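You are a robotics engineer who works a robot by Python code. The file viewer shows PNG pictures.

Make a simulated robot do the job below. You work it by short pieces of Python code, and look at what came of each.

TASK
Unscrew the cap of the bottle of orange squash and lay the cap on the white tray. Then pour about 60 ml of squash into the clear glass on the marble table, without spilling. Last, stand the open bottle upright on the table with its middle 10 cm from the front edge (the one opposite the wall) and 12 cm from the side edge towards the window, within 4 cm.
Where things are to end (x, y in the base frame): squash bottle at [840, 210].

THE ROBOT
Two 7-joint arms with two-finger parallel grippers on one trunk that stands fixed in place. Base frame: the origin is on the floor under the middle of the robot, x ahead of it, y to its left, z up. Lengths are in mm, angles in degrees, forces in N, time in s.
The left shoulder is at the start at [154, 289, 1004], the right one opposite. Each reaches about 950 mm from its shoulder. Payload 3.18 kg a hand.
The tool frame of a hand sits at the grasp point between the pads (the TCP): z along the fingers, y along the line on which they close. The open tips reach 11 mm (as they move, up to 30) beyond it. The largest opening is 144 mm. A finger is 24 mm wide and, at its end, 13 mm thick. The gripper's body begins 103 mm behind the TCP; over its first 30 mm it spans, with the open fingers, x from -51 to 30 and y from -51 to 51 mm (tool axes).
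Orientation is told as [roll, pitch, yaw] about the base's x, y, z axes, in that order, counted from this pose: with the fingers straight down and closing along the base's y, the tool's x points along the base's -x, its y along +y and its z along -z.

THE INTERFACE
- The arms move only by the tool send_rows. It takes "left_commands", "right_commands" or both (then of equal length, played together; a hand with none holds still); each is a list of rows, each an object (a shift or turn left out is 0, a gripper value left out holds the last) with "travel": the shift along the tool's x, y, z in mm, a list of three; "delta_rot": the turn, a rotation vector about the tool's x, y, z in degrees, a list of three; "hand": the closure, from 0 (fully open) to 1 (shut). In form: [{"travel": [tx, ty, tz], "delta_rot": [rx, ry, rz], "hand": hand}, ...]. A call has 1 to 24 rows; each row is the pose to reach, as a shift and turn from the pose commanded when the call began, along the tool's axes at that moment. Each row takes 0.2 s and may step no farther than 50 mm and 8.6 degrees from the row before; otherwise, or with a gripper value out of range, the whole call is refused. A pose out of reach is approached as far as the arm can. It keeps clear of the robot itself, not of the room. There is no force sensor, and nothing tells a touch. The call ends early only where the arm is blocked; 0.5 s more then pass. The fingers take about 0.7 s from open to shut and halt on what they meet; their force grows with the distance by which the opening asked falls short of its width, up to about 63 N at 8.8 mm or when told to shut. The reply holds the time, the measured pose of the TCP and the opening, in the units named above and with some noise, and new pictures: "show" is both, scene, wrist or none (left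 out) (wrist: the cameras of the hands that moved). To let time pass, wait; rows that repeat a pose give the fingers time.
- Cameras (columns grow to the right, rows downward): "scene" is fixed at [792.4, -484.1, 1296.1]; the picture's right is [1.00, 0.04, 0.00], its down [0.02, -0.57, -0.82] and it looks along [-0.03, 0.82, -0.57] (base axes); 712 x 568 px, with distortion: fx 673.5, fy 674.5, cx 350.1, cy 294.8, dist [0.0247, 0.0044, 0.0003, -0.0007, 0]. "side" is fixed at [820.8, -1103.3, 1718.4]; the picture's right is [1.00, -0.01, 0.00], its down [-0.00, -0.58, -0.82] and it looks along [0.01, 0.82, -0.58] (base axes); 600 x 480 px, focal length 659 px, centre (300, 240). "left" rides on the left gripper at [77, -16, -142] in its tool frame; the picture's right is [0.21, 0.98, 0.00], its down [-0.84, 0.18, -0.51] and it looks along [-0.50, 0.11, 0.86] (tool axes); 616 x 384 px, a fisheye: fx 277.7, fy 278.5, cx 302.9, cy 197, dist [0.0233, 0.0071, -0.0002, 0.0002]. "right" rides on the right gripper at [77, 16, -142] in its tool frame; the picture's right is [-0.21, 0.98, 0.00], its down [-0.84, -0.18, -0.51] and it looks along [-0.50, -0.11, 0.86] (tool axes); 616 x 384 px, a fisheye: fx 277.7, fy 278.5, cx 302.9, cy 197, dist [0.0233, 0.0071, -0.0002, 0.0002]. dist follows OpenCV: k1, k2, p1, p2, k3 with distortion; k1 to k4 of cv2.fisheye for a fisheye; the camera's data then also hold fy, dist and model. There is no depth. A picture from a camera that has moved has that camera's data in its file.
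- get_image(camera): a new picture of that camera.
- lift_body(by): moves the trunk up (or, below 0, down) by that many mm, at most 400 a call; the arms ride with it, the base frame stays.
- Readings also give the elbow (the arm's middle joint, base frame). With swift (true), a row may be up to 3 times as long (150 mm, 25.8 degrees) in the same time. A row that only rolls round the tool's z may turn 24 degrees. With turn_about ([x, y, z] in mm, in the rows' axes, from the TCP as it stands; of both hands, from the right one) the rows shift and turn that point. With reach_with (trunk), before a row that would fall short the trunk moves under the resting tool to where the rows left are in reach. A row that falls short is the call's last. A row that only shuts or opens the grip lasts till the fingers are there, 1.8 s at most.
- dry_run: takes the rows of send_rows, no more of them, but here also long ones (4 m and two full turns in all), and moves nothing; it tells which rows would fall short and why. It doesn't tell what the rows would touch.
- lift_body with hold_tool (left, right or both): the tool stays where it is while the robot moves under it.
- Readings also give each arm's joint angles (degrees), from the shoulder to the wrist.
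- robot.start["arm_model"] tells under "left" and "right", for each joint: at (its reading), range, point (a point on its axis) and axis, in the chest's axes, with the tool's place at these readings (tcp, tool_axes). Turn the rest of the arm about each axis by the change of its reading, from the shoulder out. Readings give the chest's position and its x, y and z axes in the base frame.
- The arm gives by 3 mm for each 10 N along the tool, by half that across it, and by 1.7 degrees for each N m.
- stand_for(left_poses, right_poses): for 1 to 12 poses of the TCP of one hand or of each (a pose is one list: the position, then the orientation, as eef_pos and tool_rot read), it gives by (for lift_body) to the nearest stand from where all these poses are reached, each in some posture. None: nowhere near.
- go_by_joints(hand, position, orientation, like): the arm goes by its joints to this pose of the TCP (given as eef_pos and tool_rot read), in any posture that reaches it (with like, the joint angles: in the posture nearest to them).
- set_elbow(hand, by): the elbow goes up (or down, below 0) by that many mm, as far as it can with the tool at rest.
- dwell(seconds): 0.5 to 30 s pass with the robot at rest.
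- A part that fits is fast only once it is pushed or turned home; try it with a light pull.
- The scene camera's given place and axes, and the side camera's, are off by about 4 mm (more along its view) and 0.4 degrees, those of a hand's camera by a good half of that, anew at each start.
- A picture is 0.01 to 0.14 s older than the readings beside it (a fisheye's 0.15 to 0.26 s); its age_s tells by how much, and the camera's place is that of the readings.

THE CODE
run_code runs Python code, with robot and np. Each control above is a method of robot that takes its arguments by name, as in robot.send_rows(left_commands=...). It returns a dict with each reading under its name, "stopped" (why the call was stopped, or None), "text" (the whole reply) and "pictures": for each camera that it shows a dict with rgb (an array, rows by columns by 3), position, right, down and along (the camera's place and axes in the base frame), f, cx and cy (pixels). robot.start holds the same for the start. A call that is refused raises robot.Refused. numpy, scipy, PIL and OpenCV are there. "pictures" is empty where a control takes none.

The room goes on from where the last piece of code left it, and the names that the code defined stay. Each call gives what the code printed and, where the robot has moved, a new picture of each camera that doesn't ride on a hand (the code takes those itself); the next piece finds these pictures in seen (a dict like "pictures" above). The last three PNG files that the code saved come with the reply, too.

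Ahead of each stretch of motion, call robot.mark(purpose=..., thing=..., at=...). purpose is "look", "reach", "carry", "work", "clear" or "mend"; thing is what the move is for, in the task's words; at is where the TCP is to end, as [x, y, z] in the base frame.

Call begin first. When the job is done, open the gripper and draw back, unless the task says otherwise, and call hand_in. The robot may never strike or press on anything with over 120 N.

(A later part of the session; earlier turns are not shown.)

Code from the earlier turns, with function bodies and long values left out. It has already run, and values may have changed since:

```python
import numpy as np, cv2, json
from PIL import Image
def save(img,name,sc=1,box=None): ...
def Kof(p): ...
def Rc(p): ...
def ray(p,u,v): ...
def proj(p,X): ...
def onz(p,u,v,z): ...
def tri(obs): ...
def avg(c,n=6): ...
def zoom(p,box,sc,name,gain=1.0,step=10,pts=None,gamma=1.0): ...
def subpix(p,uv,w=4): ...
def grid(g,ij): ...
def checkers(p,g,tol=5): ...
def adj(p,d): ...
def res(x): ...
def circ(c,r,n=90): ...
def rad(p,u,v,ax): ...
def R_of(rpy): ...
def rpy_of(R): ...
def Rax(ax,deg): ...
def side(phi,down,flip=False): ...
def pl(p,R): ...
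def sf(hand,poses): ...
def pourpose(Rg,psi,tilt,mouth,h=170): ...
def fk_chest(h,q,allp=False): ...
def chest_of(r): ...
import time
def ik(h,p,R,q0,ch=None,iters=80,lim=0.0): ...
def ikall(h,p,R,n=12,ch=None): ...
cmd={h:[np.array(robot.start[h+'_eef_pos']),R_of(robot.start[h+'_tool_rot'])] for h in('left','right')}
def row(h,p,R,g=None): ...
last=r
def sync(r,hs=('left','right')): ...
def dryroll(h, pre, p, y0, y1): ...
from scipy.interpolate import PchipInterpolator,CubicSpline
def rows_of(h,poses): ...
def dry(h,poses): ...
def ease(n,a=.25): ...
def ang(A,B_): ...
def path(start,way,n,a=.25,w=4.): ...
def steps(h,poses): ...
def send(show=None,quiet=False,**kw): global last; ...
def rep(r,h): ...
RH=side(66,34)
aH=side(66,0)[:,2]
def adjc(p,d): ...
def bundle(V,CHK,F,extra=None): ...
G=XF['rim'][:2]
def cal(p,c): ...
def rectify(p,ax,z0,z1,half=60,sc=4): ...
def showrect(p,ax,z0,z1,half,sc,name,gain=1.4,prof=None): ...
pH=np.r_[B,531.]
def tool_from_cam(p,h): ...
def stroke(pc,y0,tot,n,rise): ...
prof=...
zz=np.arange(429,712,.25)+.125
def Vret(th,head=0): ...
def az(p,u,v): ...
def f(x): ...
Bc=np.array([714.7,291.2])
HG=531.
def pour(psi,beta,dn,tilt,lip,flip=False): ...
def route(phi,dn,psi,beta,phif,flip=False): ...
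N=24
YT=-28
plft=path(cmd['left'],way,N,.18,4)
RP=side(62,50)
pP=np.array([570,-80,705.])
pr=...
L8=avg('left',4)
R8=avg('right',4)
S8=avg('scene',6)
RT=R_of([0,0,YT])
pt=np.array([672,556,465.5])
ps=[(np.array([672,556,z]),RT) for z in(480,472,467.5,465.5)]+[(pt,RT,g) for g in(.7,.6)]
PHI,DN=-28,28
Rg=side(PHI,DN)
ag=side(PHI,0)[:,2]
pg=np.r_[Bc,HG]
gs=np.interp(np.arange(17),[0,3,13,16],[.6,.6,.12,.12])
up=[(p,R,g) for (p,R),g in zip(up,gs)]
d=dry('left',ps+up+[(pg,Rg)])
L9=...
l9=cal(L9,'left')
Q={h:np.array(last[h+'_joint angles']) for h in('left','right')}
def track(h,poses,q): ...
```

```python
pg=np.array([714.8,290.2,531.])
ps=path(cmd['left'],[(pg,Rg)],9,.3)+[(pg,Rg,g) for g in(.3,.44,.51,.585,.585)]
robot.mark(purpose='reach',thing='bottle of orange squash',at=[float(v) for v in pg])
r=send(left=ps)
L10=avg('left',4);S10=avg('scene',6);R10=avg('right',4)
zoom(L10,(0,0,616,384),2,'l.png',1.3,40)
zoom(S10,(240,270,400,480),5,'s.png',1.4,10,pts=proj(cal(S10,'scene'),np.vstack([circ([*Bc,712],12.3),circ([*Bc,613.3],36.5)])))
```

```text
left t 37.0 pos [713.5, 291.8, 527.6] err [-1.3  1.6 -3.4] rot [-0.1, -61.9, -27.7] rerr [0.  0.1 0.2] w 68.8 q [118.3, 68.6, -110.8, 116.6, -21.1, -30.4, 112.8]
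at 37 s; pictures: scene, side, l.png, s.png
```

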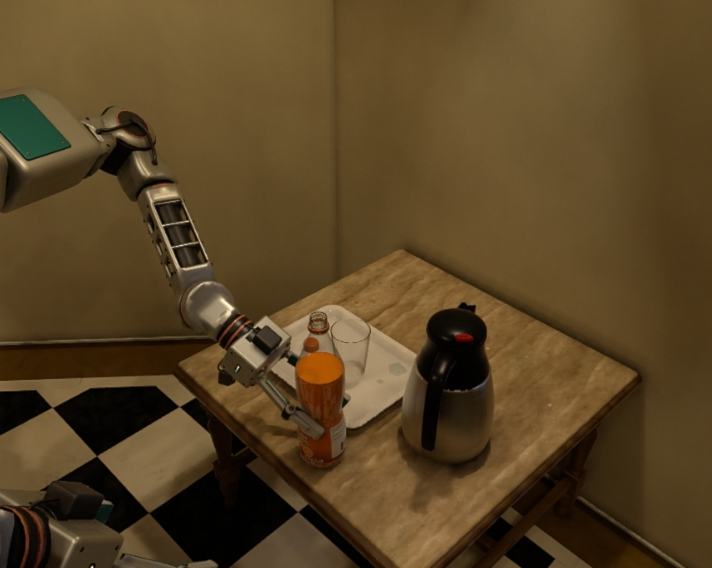

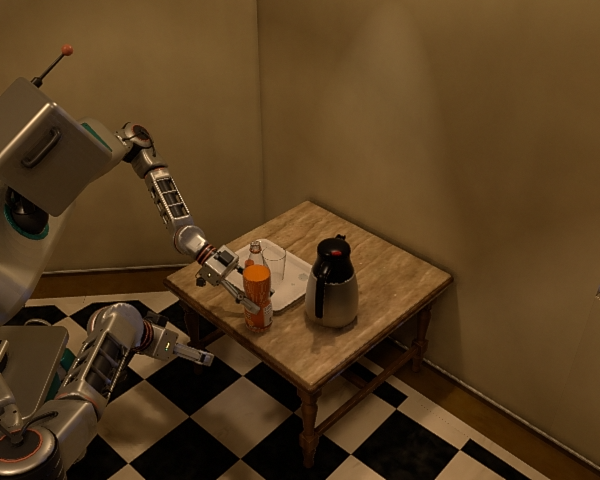

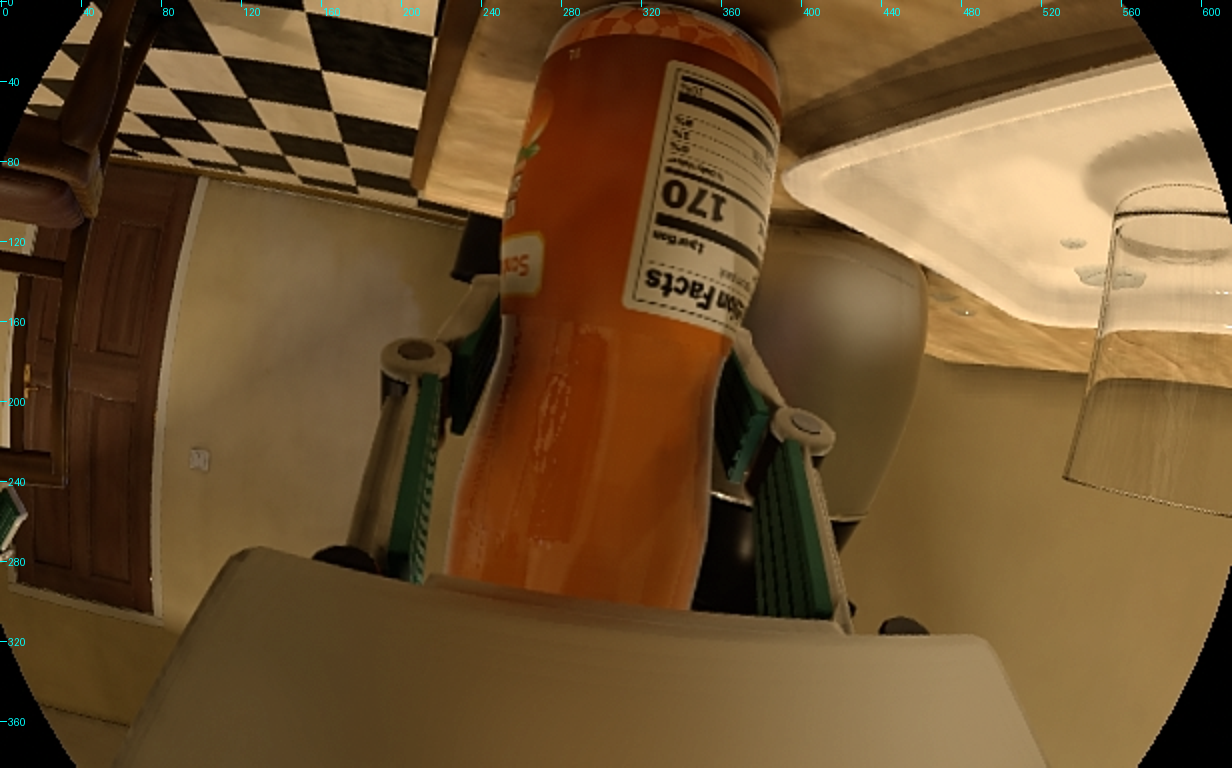

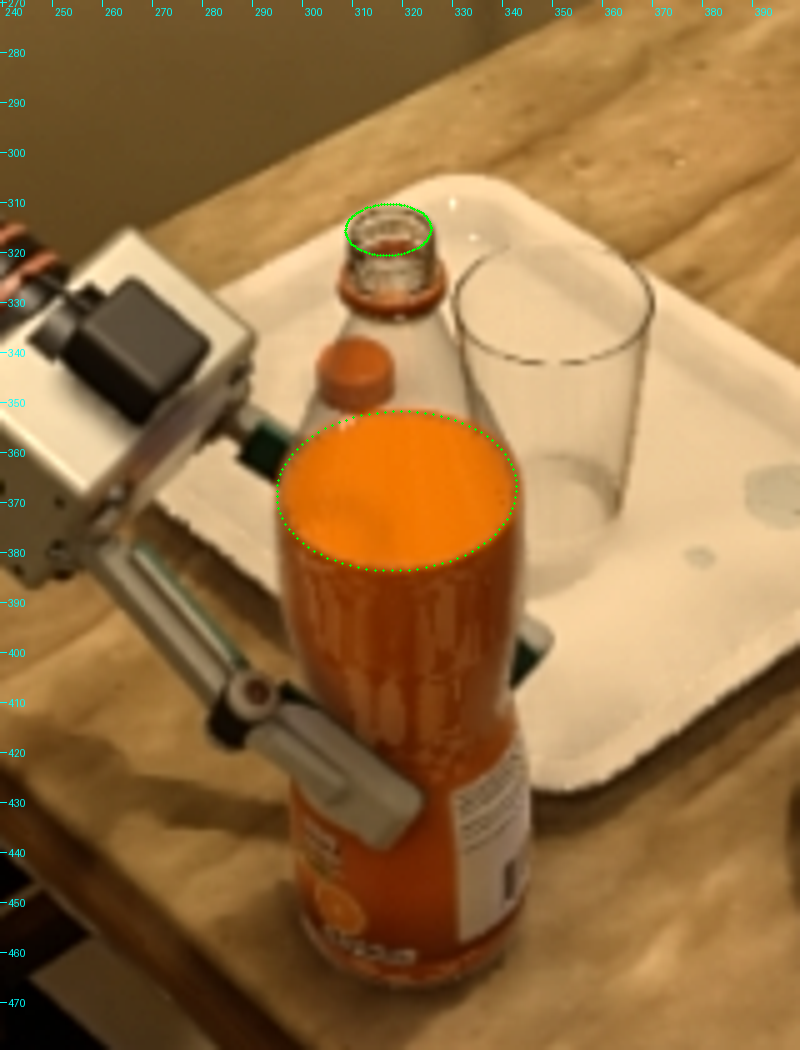

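```python
PSI=54;dP=np.array([np.cos(np.radians(PSI)),np.sin(np.radians(PSI)),0]);axP=np.cross([0,0,1],dP)
MO=np.array([2.,-.3,184.4])   # mouth centre from the TCP, bottle upright
LIP=MO+10.8*dP
def ppose(th,lip): T=Rax(axP,th);return np.array(lip)-T@LIP,T@Rg
def lipat(back,z): return np.r_[G,z]-back*dP
tk=[0,.12,.28,.5,.7,.86,1]
th=[0,1,11,34,54,66,71]
pk=[pg,[714,291,549],[701,297,569],[674,319,571],ppose(54,lipat(14,657))[0],ppose(66,lipat(7,606))[0],ppose(71,lipat(6,586))[0]]
f=PchipInterpolator(tk,np.c_[np.array(pk),th])
ps=[(v[:3],Rax(axP,v[3])@Rg) for v in f(np.arange(1,25)/24)]
print(np.round(pk),steps('left',ps))
def lowest(p,R):
    T=R@Rg.T;out=[]
    for z,r_ in prof: out.append(p+circ([2,0,z-527.6],r_+1.5,24)@T.T)
    return np.vstack(out)
print([round(lowest(*q)[:,2].min()) for q in ps])
d=dry('left',ps);print(d['text'])
if 'every row' in d['text']:
    robot.mark(purpose='carry',thing='bottle of orange squash, to the glass',at=[float(v) for v in ps[-1][0]])
    r=send(left=ps)
    L11=avg('left',3);S11=avg('scene',6);R11=avg('right',4);D11=avg('side',4)
    pm,Rm=np.array(r['left_eef_pos']),R_of(r['left_tool_rot']);T=Rm@Rg.T
    pts=np.vstack([pm+circ(MO,12.3)@T.T,circ([*G,534],36.5),circ([*G,469],28)])
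    print('lip',pm+T@LIP,'tilt',np.degrees(np.arccos(T[2,2])))
    zoom(L11,(0,0,616,384),2,'l.png',1.3,40)
    zoom(S11,(280,270,400,400),8,'s.png',1.4,10,pts=proj(cal(S11,'scene'),pts))
    zoom(R11,(310,130,440,240),8,'r.png',1.3,10,pts=proj(cal(R11,'right'),pts))
```

```text
[[715. 290. 531.]
 [714. 291. 549.]
 [701. 297. 569.]
 [674. 319. 571.]
 [654. 347. 558.]
 [648. 339. 542.]
 [646. 336. 537.]] (np.float64(9.4), np.float64(4.7))
[439, 445, 451, 456, 462, 465, 466, 467, 467, 468, 470, 472, 473, 473, 473, 472, 472, 471, 470, 469, 469, 469, 469, 470]
every row is in reach
left t 43.1 pos [646.2, 337.5, 536.0] err [ 0.5  1.8 -1.1] rot [-73.5, -12.9, 25.8] rerr [0.4 0.3 0.4] w 68.8 q [90.1, 76.3, -81.5, 96.9, -3.8, 43.3, 112.6]
lip [751.63644535 481.04586366 585.21362525] tilt 70.90775418041426
at 43 s; pictures: scene, side, l.png, s.png, r.png
```

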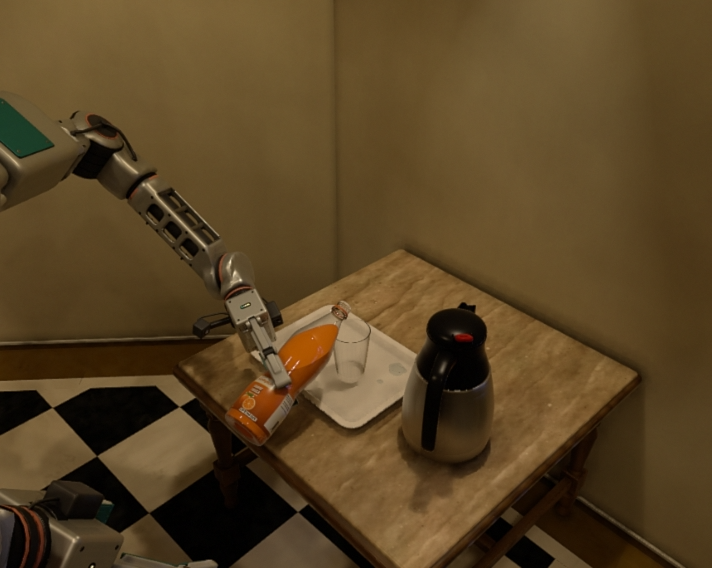

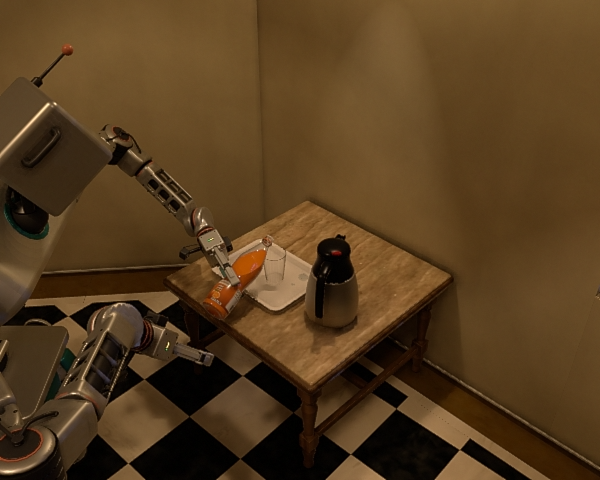

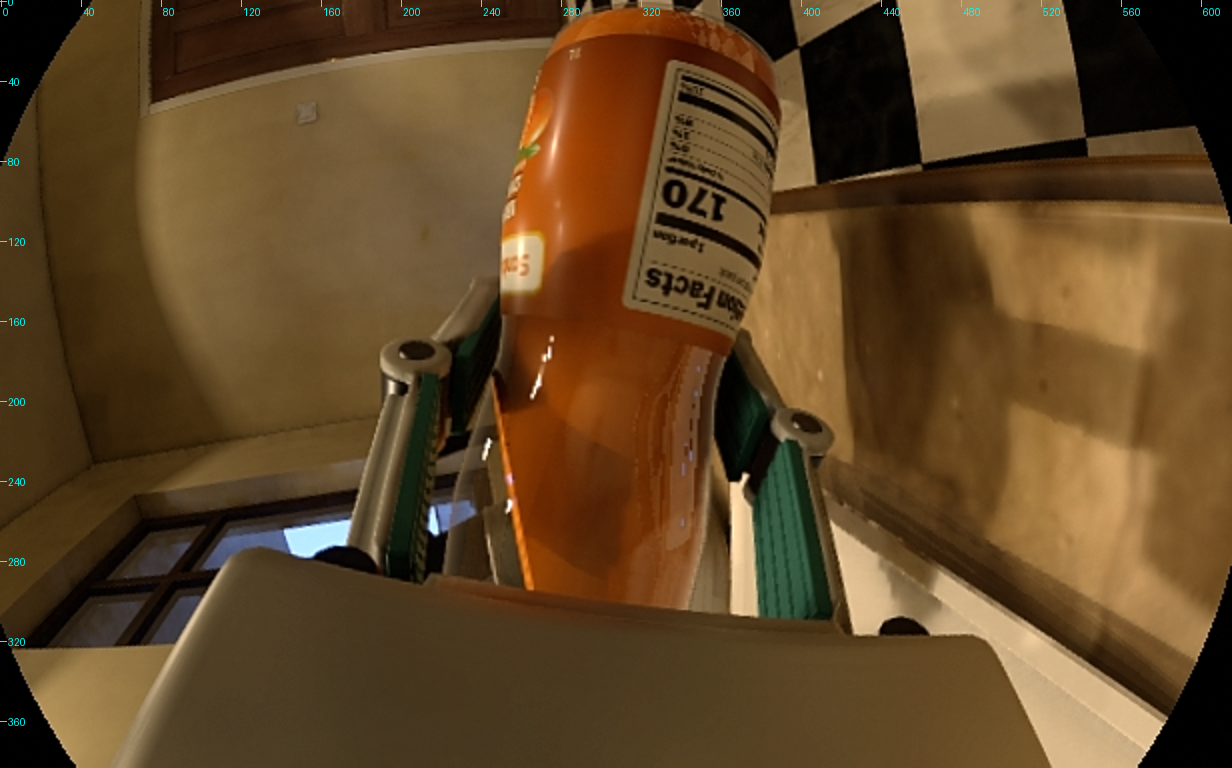

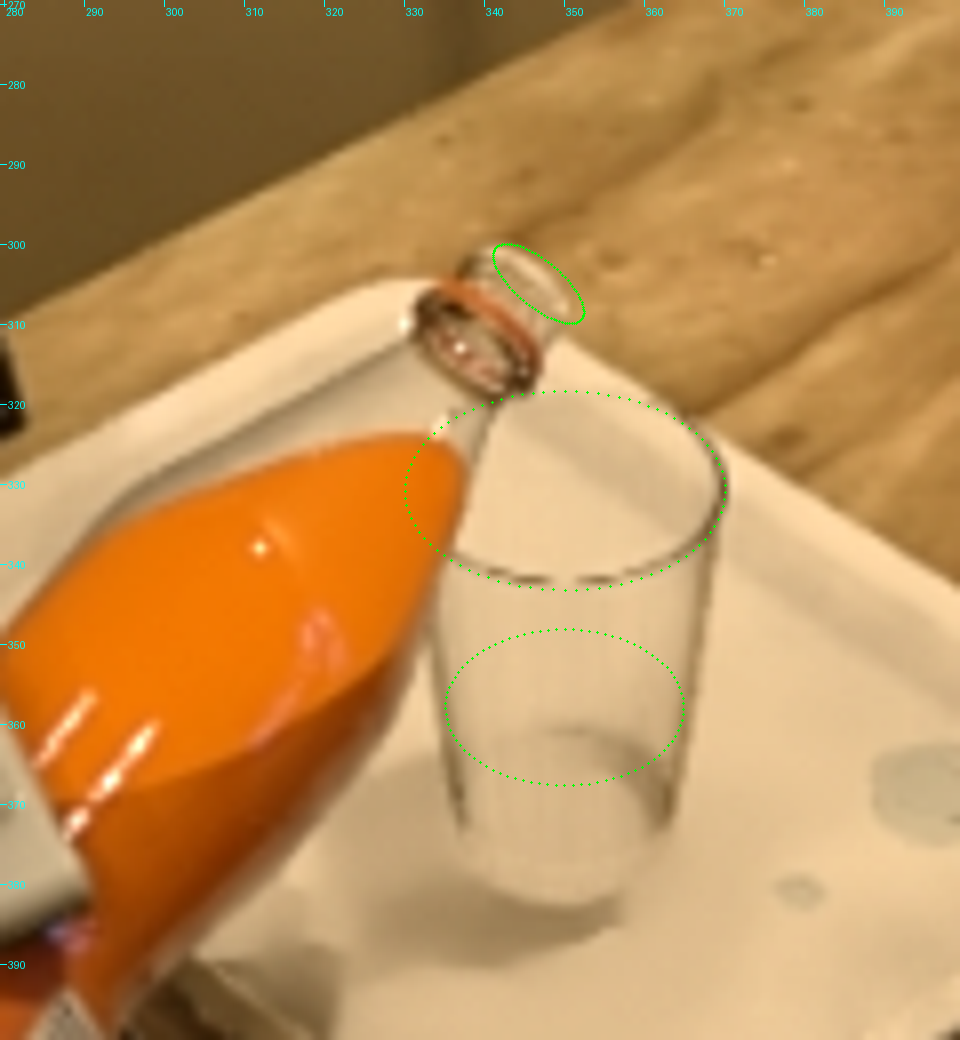

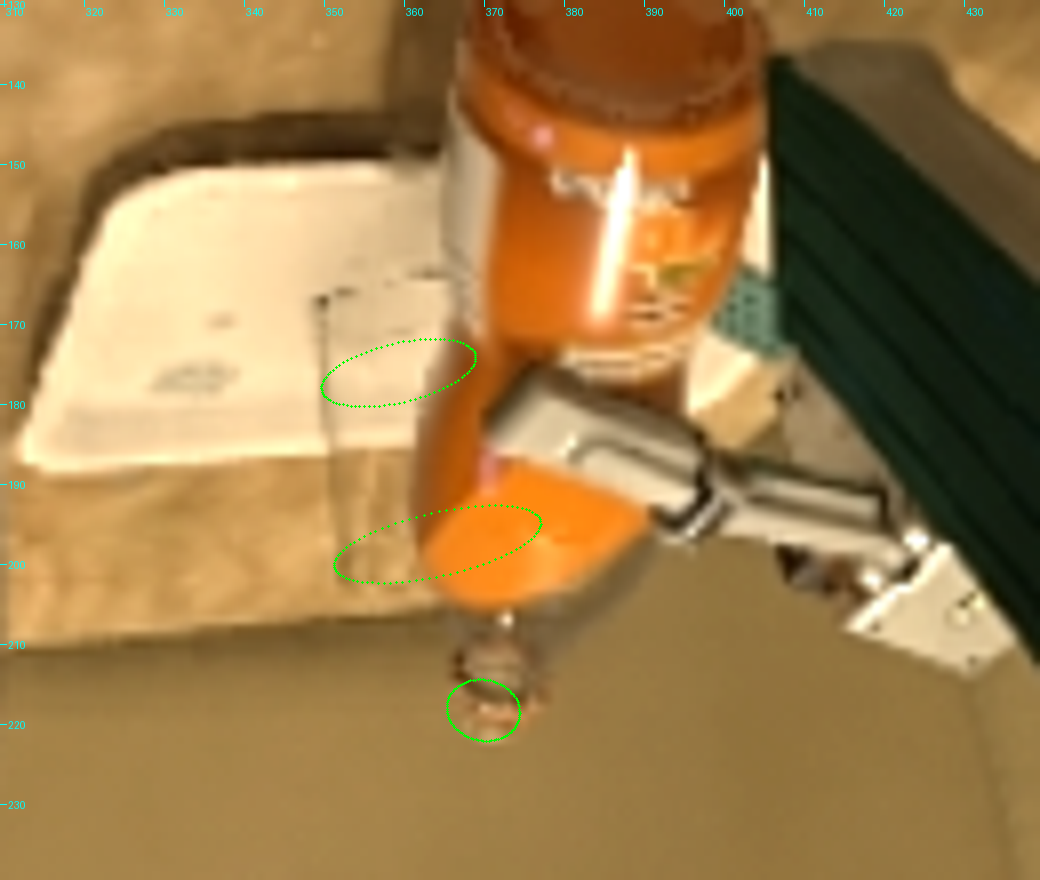

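```python
from scipy.optimize import brentq
s11=cal(S11,'scene')
pm11,T11=np.array(last['left_eef_pos']),R_of(last['left_tool_rot'])@Rg.T
def outline(pm,T,head,shr=0):
    lipz=(pm+T@LIP)[2];out=[]
    for z in np.arange(470,712,2.):
        r_=np.interp(z,*prof.T)-shr;c=pm+circ([MO[0],MO[1],z-527.6],r_,720)@T.T
        s_=c[:,2]-(lipz+head);i=np.nonzero(s_*np.roll(s_,1)<0)[0]
        out+=list(c[i])
    return np.array(out)
for shr in(0,1,1.5):
    rr=np.interp(zz,*prof.T)-shr*(zz<684);V0=np.sum(np.pi*rr[zz<613.5]**2)*.25/1000
    on=brentq(lambda t:Vret(t)-V0,60,89);t60=brentq(lambda t:Vret(t)-V0+60,60,89)
    print(shr,round(V0),'head at 70.9',round(brentq(lambda h:Vret(70.9,h)-V0,-40,20),1),'onset',round(on,2),'60ml',round(t60,2))
rr=np.interp(zz,*prof.T)-1*(zz<684);V0=np.sum(np.pi*rr[zz<613.5]**2)*.25/1000
h=brentq(lambda h:Vret(70.9,h)-V0,-40,20)
zoom(S11,(260,290,360,390),10,'s.png',1.3,10,pts=proj(s11,outline(pm11+[-1.5,0,0],T11,h,1)))
```

```text
0 777 head at 70.9 -16.5 onset 78.93 60ml 80.74
1 735 head at 70.9 -16.6 onset 79.05 60ml 80.94
1.5 714 head at 70.9 -16.7 onset 79.11 60ml 81.03
at 43 s; pictures: s.png
```

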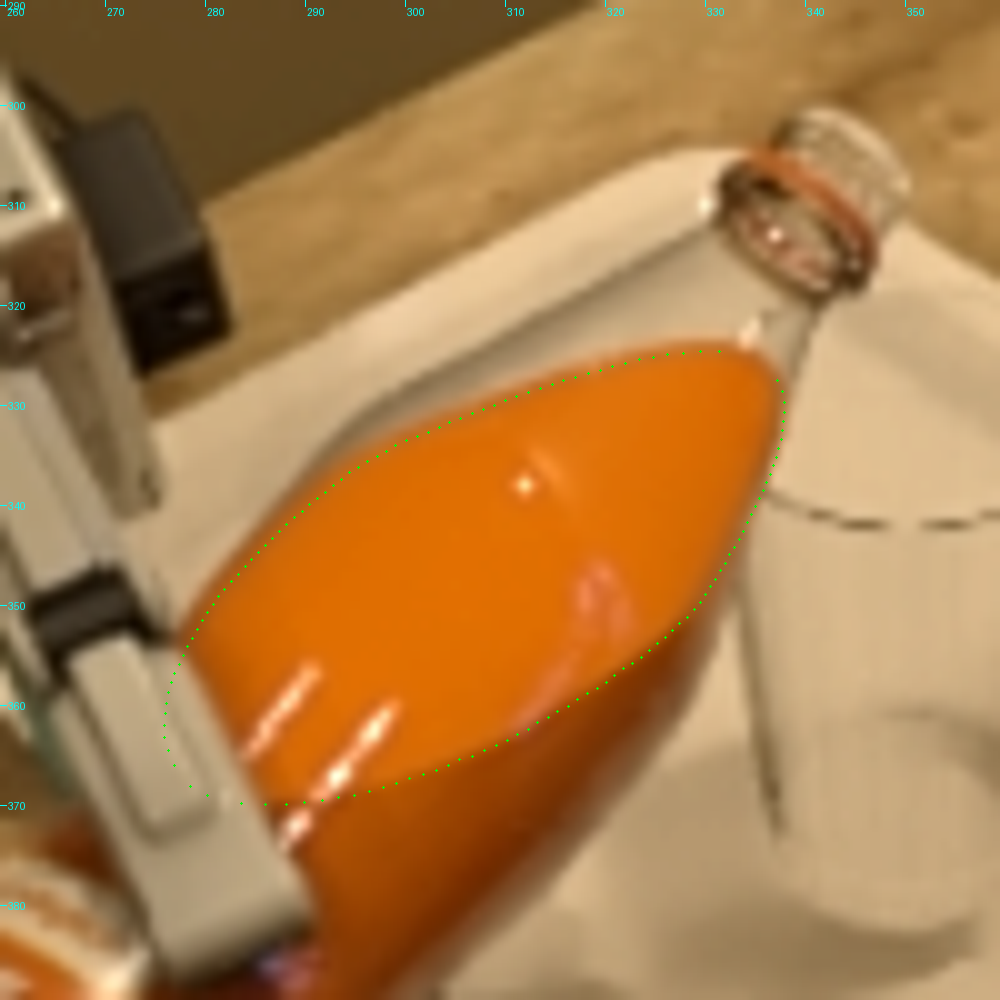

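```python
t0=time.time();g_=robot.get_image(camera='scene');print(time.time()-t0,g_['text'],g_['taken'])
ZB=442.;rin=lambda z:25+.112*(z-ZB)
vol=lambda z:np.pi*(z-ZB)*(625+25*rin(z)+rin(z)**2)/3/1000
cols=np.arange(341,361)
Zs=np.arange(436,520,1.)
VT=[]
for z in Zs:
    uv=proj(s11,circ([*G,z],rin(z),360));far=uv[:180];o_=np.argsort(far[:,0]);VT.append(np.interp(cols,far[o_,0],far[o_,1])-.3)
VT=np.array(VT);print('floor far edge',VT[Zs==442][0][9],'60ml',VT[Zs==469][0][9], 'near',proj(s11,[G[0],G[1]-25,442]))
def gauge(rgb):
    a=rgb.astype(float);o_=(a[...,0]-a[...,2])/(a[...,0]+5)
    zs=[]
    for j,u in enumerate(cols):
        c=o_[:,u]
        if c[365:371].mean()<.62: continue
        v=367
        while v>335 and c[v-1]>.62: v-=1
        if v<=336: continue
        hi=np.median(c[v+1:v+4]);lo=np.median(c[v-5:v-2]);w=np.clip((c[v-2:v+2]-lo)/max(hi-lo,.1),0,1).sum()
        ve=v+1.5-w
        zs.append(np.interp(-ve,-VT[:,j],Zs))
    if len(zs)<6: return 0.,None,len(zs)
    z=np.percentile(zs,35);return float(max(vol(z),0)),round(float(z),1),len(zs)
print(gauge(g_['pictures']['scene']['rgb']))
a=g_['pictures']['scene']['rgb'].astype(float);o_=(a[...,0]-a[...,2])/(a[...,0]+5);print(o_[345:380,341:361].mean(),o_[345:380,341:361].max(),o_[345,315],o_[375,312])
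im=g_['pictures']['scene']['rgb'].copy()
hull=cv2.convexHull((np.vstack([proj(s11,circ([*G,469],rin(469))),proj(s11,circ([*G,442],25))])*16).astype(np.int32))
cv2.fillConvexPoly(im,hull,(170,80,10),cv2.LINE_AA,4);print(gauge(im))
test=[ppose(t,lipat(6,z)) for t,z in[(74,572),(78,559),(82,556),(85,556),(72,575)]]
print(dry('left',test)['text'])
for t,z in[(74,572),(76.5,563),(78.5,558),(81.5,556),(84,556)]:
    c=lowest(*ppose(t,lipat(6,z)));rim=circ([*G,534],37,180)
    pp,RR=ppose(t,lipat(6,z));T=RR@Rg.T;loc=(rim-pp)@T-[MO[0],MO[1],-527.6]
    print(t,'clear of rim',np.min(np.where(loc[:,2]<712,np.hypot(loc[:,0],loc[:,1])-np.maximum(np.interp(loc[:,2],*prof.T)+1.5,16.5*(loc[:,2]>688)),99)).round(1))
```

```text
1.2114429473876953 taken 
floor far edge 359.71256800117305 60ml 347.9128983459932 near [[349.5797772  377.55083634]]
(0.0, None, 0)
0.35597318272541945 0.4297520661157025 0.9606741573033708 0.8172043010752689
(62.15986390742992, 470.0, 20)
every row is in reach
74 clear of rim 20.3
76.5 clear of rim 14.5
78.5 clear of rim 11.5
81.5 clear of rim 11.8
84 clear of rim 13.5
at 43 s; pictures: scene, side
```

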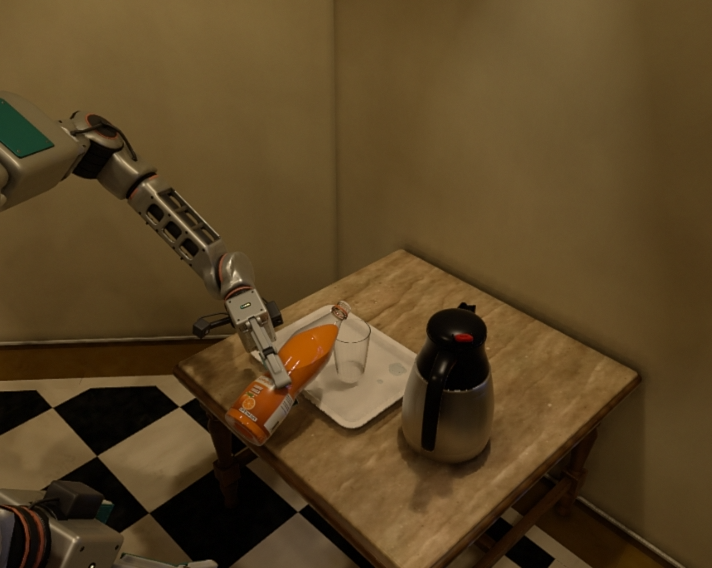

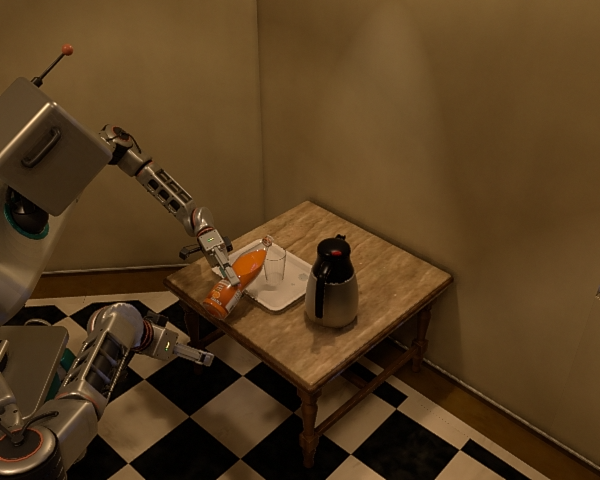

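```python
OFF=np.array([2.,-1,0])
def pp_(t,z): return ppose(t,lipat(6,z)+OFF)
robot.mark(purpose='work',thing='pour 60 ml of squash into the glass',at=[float(v) for v in pp_(81.3,556)[0]])
ps=[pp_(t,z) for t,z in[(72,582),(73.6,574.5),(75.3,567.5),(77,562),(78.5,558.5),(79.8,557),(80.7,556),(81.3,556)]]
log=[];frames=[];tilt=81.3
r=send(left=ps,show='scene',quiet=True);t_start=r['time']
while True:
    im=r['pictures']['scene']['rgb'];v,z,n=gauge(im);t=r['time']-r['pictures']['scene']['age_s']
    T=R_of(r['left_tool_rot'])@Rg.T
    log.append((round(t,2),round(v,1),z,n,round(tilt,2),round(float(np.degrees(np.arccos(T[2,2]))),2)));frames.append(im)
    rate=0.
    if len(log)>=2:
        k=log[-3:] if log[-1][0]-log[-2][0]<.55 else log[-2:]
        rate=max(0,np.polyfit([a[0] for a in k],[a[1] for a in k],1)[0])
    dt=log[-1][0]-log[-2][0] if len(log)>1 else .6
    if r['stopped'] or v+rate*(.65+dt/2)>=59: break
    if v<3 and t-t_start>3.0: break
    if t-t_start>14: break
    if len(log)>=2 and rate<7 and v<50: tilt=min(tilt+.3,82.5)
    r=send(left=[pp_(tilt,556)],show='scene',quiet=True)
back=[pp_(t,z) for t,z in[(78.3,558.5),(75.5,566),(73,577),(71.5,584),(71,586)]]
r=send(left=back)
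for a in log:print(a)
S12=avg('scene',6);print(gauge(S12['rgb']))
sel=frames if len(frames)<=8 else [frames[i] for i in np.linspace(0,len(frames)-1,8).round().astype(int)]
strip=np.hstack([f_[300:395,320:380] for f_ in sel]);Image.fromarray(np.clip(strip*1.3,0,255).astype(np.uint8)).resize((strip.shape[1]*3,95*3),Image.BICUBIC).save('f.png')
zoom(S12,(280,290,410,410),8,'s.png',1.3,10,pts=proj(s11,np.vstack([circ([*G,469],28),circ([*G,442],25)])))
```

```text
left t 52.5 pos [649.2, 337.1, 535.2] err [ 1.5  2.4 -1.9] rot [-73.6, -12.8, 25.2] rerr [ 0.2  0.4 -0.2] w 68.8 q [90.1, 75.9, -81.0, 96.1, -5.1, 44.1, 113.5]
(45.02, 0.0, None, 4, 81.3, 81.4)
(45.56, 14.3, 449.0, 20, 81.3, 81.4)
(46.02, 22.0, 452.7, 20, 81.3, 81.4)
(46.56, 24.6, 453.9, 20, 81.3, 81.4)
(47.02, 29.3, 456.0, 20, 81.3, 81.4)
(47.42, 31.8, 457.2, 20, 81.3, 81.4)
(47.96, 35.4, 458.7, 20, 81.3, 81.31)
(48.43, 39.1, 460.3, 20, 81.6, 81.31)
(48.96, 42.6, 461.9, 20, 81.6, 81.31)
(49.43, 45.6, 463.1, 20, 81.6, 81.31)
(50.16, 47.6, 464.0, 20, 81.9, 82.02)
(50.96, 56.0, 467.5, 20, 82.2, 82.2)
(57.952806656798806, 468.3, 20)
at 53 s; pictures: scene, side, f.png, s.png
```

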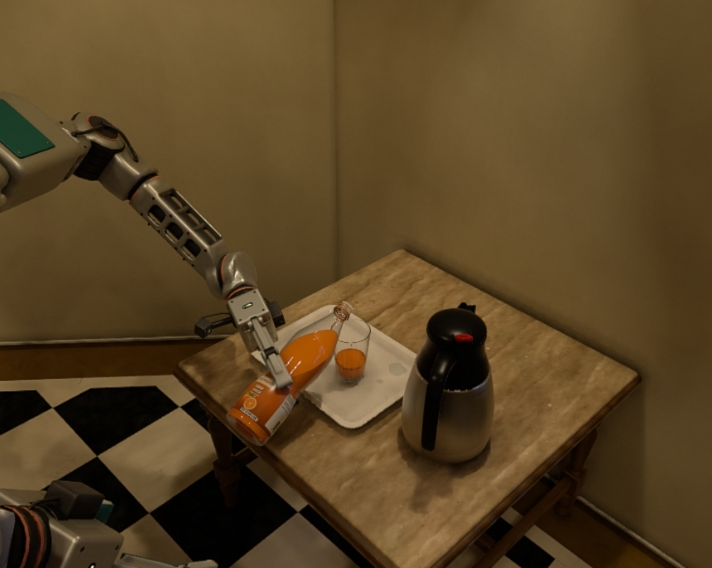

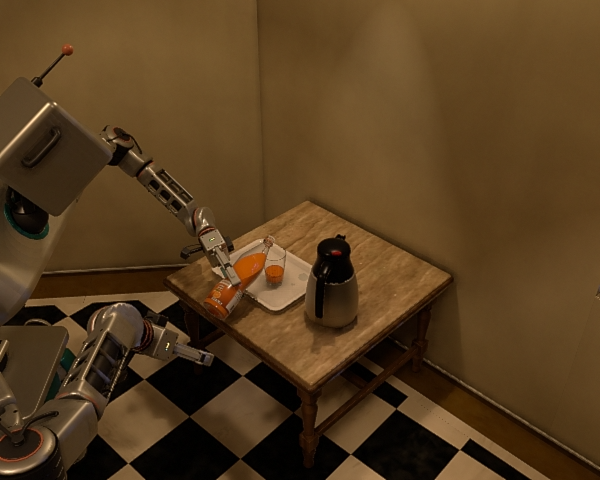

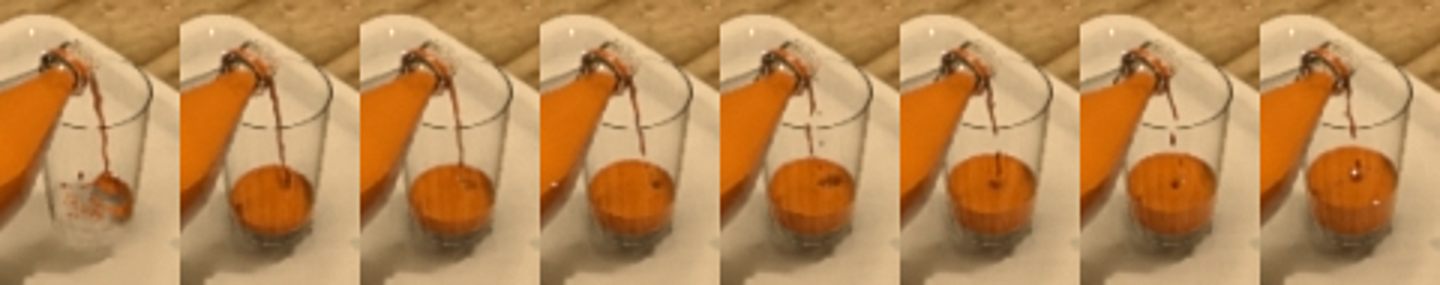

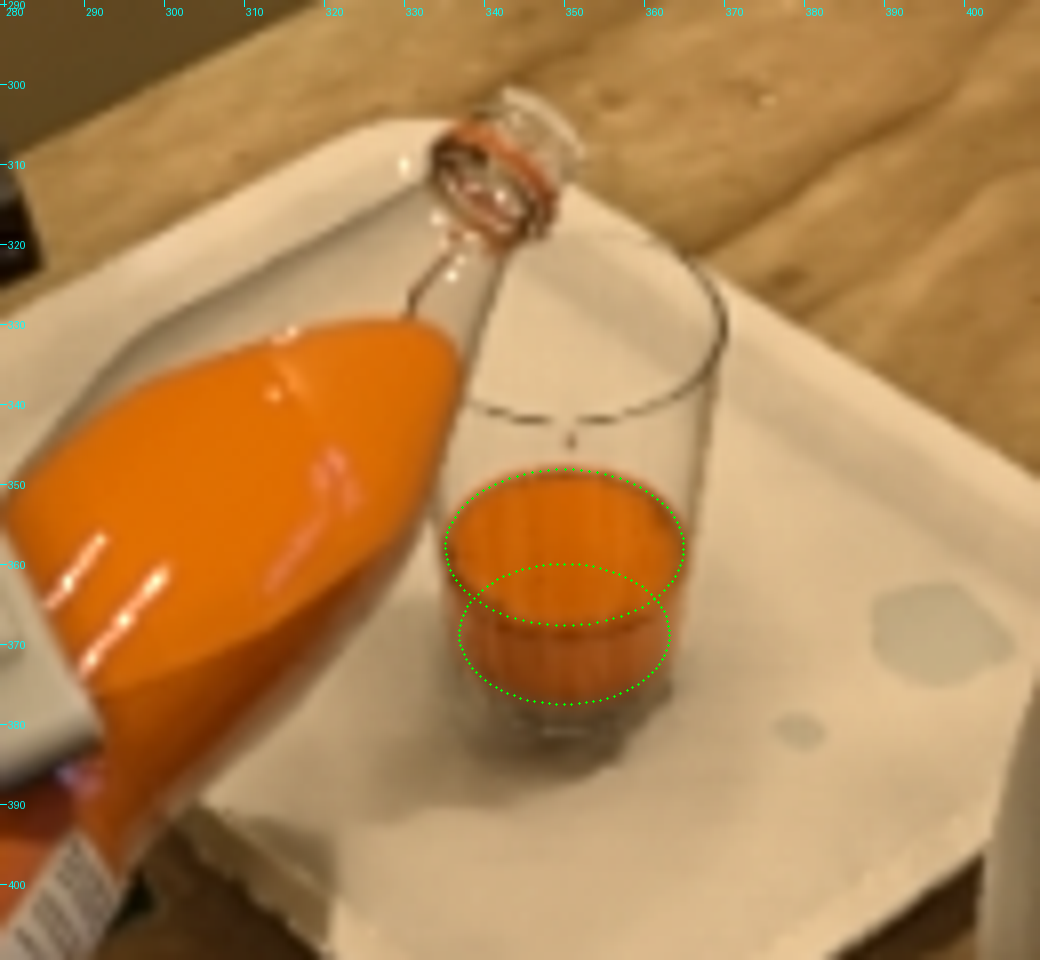

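```python
pm12,T12=np.array(last['left_eef_pos']),R_of(last['left_tool_rot'])@Rg.T
t12=np.degrees(np.arccos(T12[2,2]))
h2=brentq(lambda h:Vret(t12,h)-V0+58,-40,20);print(t12,h2,h2-h)
zoom(S12,(260,290,360,390),10,'s.png',1.3,10,pts=proj(s11,outline(pm12+[-1.5,0,0],T12,h2,1)))
PHF=10;Rf=side(PHF,DN);af=side(PHF,0)[:,2]
Yz=lambda a:Rax([0,0,1],a)
BF=np.array([826.,199.]);pf=np.r_[BF-(Yz(PHF-PHI)@MO)[:2],537.]
tk=[0,.12,.3,.5,.68,.86,1]
th=[71,62,40,14,2,0,0];yw=[0,0,4,14,26,36,PHF-PHI]
pk=[cmd['left'][0],[651,338,549],[668,318,570],[706,272,572],[757,222,562],[806,200,548],pf]
f=PchipInterpolator(tk,np.c_[np.array(pk),th,yw])
u=ease(24,.12)
ps=[(v[:3],Yz(v[4])@Rax(axP,v[3])@Rg) for v in f(u)]
print(steps('left',ps),[round(lowest(*q)[:,2].min()) for q in ps])
def clr(p,R):
    c=lowest(p,R);hb=np.hypot(np.maximum(0,np.maximum(872-c[:,0],c[:,0]-894)),np.maximum(0,np.maximum(221-c[:,1],c[:,1]-260)))
    gl=np.hypot(np.maximum(0,np.hypot(*(c[:,:2]-G).T)-37),np.maximum(0,c[:,2]-534))
    return int(hb.min()),int(np.hypot(*(c[:,:2]-[924,337.5]).T).min()-77),int(gl.min())
print([clr(*q) for q in ps])
print(dry('left',ps)['text'],dry('left',ps[2::3]+[(pf-[0,0,9],Rf),(pf-125*af+[0,0,55],Rf),(pf-150*af+[0,60,130],side(0,45))])['text'])
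```

```text
71.04211832213616 -23.605823451359626 -6.989133818645527
(np.float64(19.6), np.float64(6.9)) [470, 471, 471, 472, 473, 474, 474, 473, 471, 469, 469, 469, 469, 467, 465, 462, 459, 456, 453, 449, 445, 442, 440, 438]
[(185, 122, 30), (185, 122, 35), (185, 121, 42), (183, 120, 52), (179, 119, 63), (174, 116, 77), (167, 114, 91), (160, 111, 102), (152, 108, 113), (142, 105, 125), (131, 102, 137), (121, 98, 148), (110, 94, 156), (98, 91, 166), (85, 87, 176), (72, 83, 185), (59, 77, 192), (46, 71, 200), (35, 65, 206), (26, 61, 210), (19, 57, 212), (14, 54, 214), (11, 52, 215), (10, 52, 215)]
every row is in reach every row is in reach
at 53 s; pictures: scene, side, s.png
```

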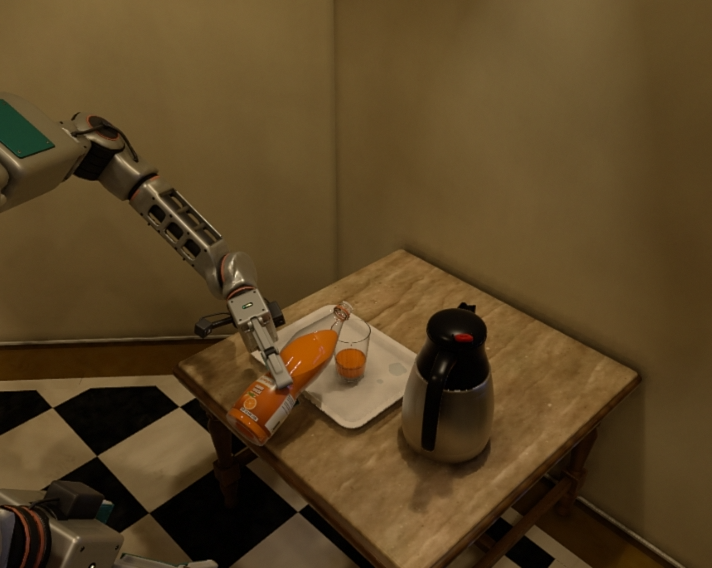

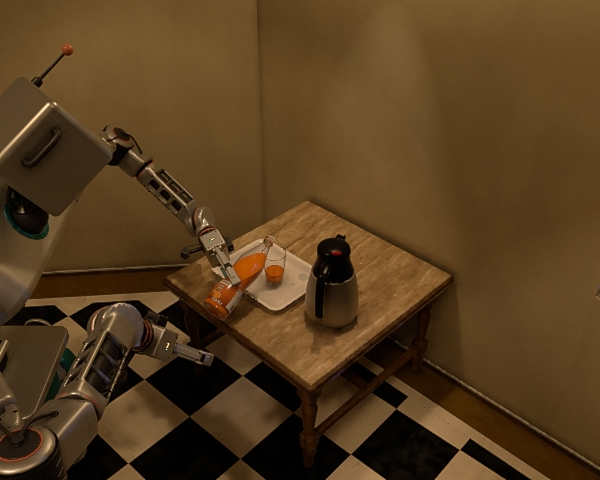

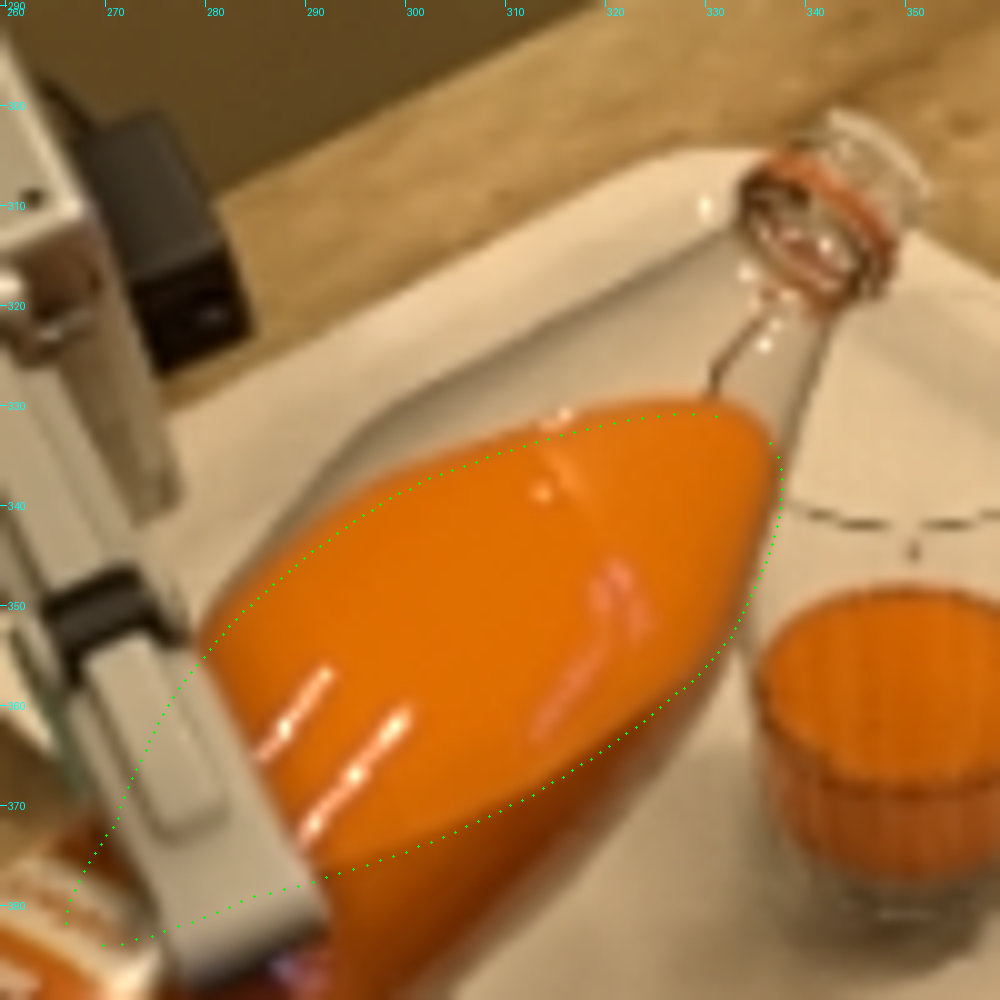

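```python
L12=avg('left',6)
a,b=cal(L11,'left'),cal(L12,'left')
def tp(p): return tool_from_cam(p,'left')
for nm,raw,p,hh in[('l.png',L11,a,h),('l2.png',L12,b,h2)]:
    pm,Rm=tp(raw);T=Rm@Rg.T;print(pm.round(1),np.degrees(np.arccos(T[2,2])).round(2))
    zoom(raw,(215,130,325,310),5,nm,1.5,10,pts=proj(p,outline(pm,T,hh,1)))
R12=avg('right',8);D12=avg('side',8)
showrect(cal(R12,'right'),G,410,550,50,6,'r.png',1.2,prof=[(442,25),(469,28),(534,36.5)])
```

```text
[645.5 337.4 536.5] 71.02
[647.6 337.1 537.2] 71.13
at 53 s; pictures: l.png, l2.png, r.png
```

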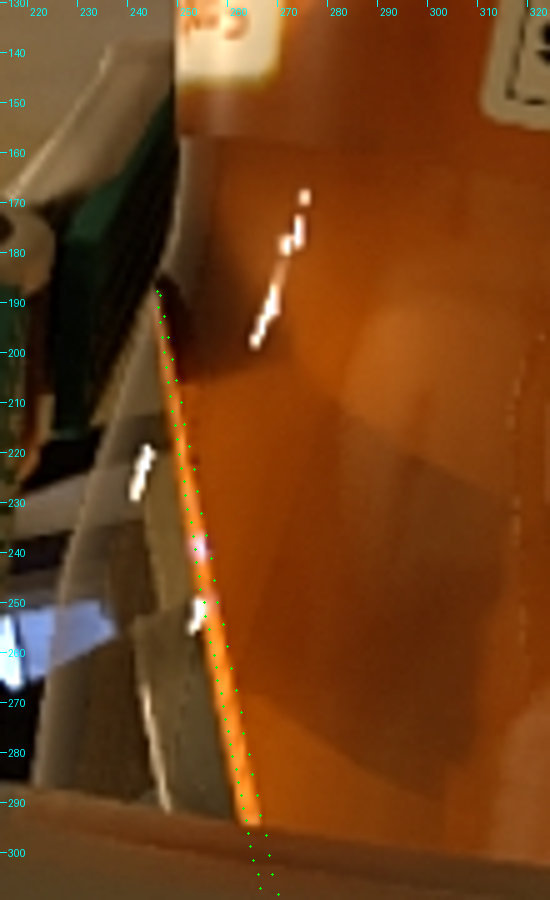

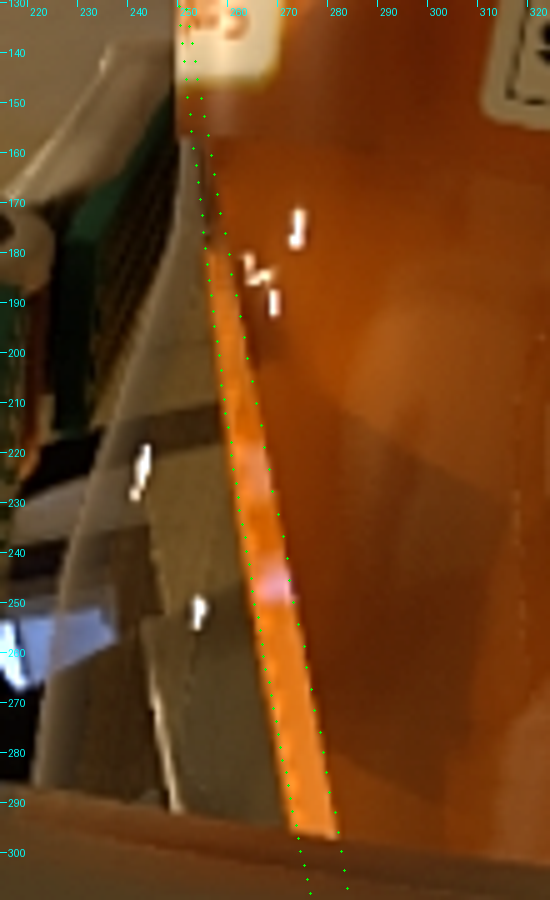

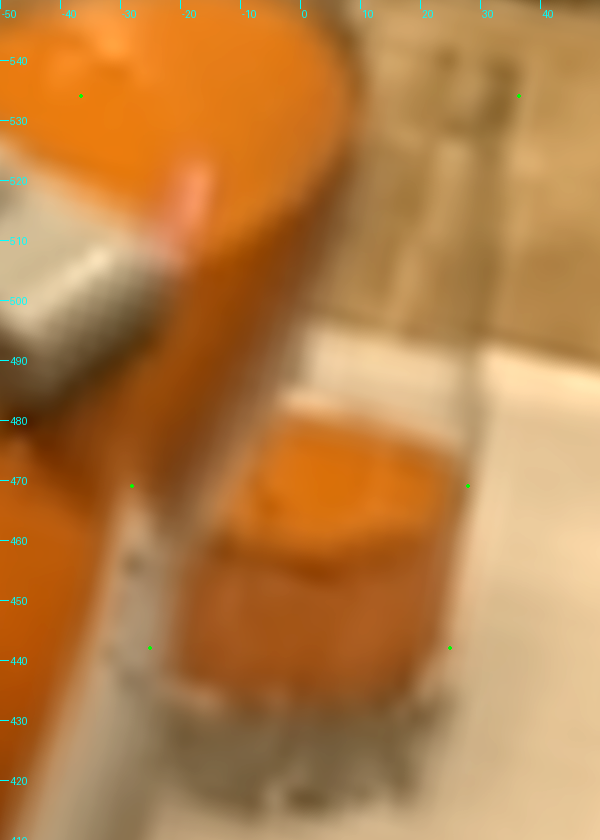

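```python
robot.mark(purpose='carry',thing='open bottle, to its place on the table',at=[float(pf[0]),float(pf[1]),528.])
r=send(left=ps)
L13=avg('left',4);S13=avg('scene',4);R13=avg('right',4)
pm,Rm=np.array(r['left_eef_pos']),R_of(r['left_tool_rot']);T=Rm@Rg.T
print('tilt',np.degrees(np.arccos(T[2,2])),'mouth',pm+T@MO,'base',pm+T@(MO-[0,0,284]))
zoom(L13,(0,0,616,384),2,'l.png',1.3,40)
zoom(S13,(330,300,510,550),4,'s.png',1.4,10,pts=proj(s11,pm+circ(MO,12.3)@T.T))
zoom(R13,(200,90,420,280),5,'r.png',1.3,20)
```

```text
left t 57.8 pos [823.9, 199.3, 534.6] err [-0.3  1.3 -2.4] rot [-0.2, -61.5, 9.8] rerr [-0.2  0.5 -0.4] w 68.8 q [105.2, 33.4, -85.2, 102.1, 22.8, -91.9, 119.8]
tilt 0.5088817204659599 mouth [827.20185374 200.85506422 718.97496993] base [824.83819527 199.97448937 434.98617137]
at 58 s; pictures: scene, side, l.png, s.png, r.png
```

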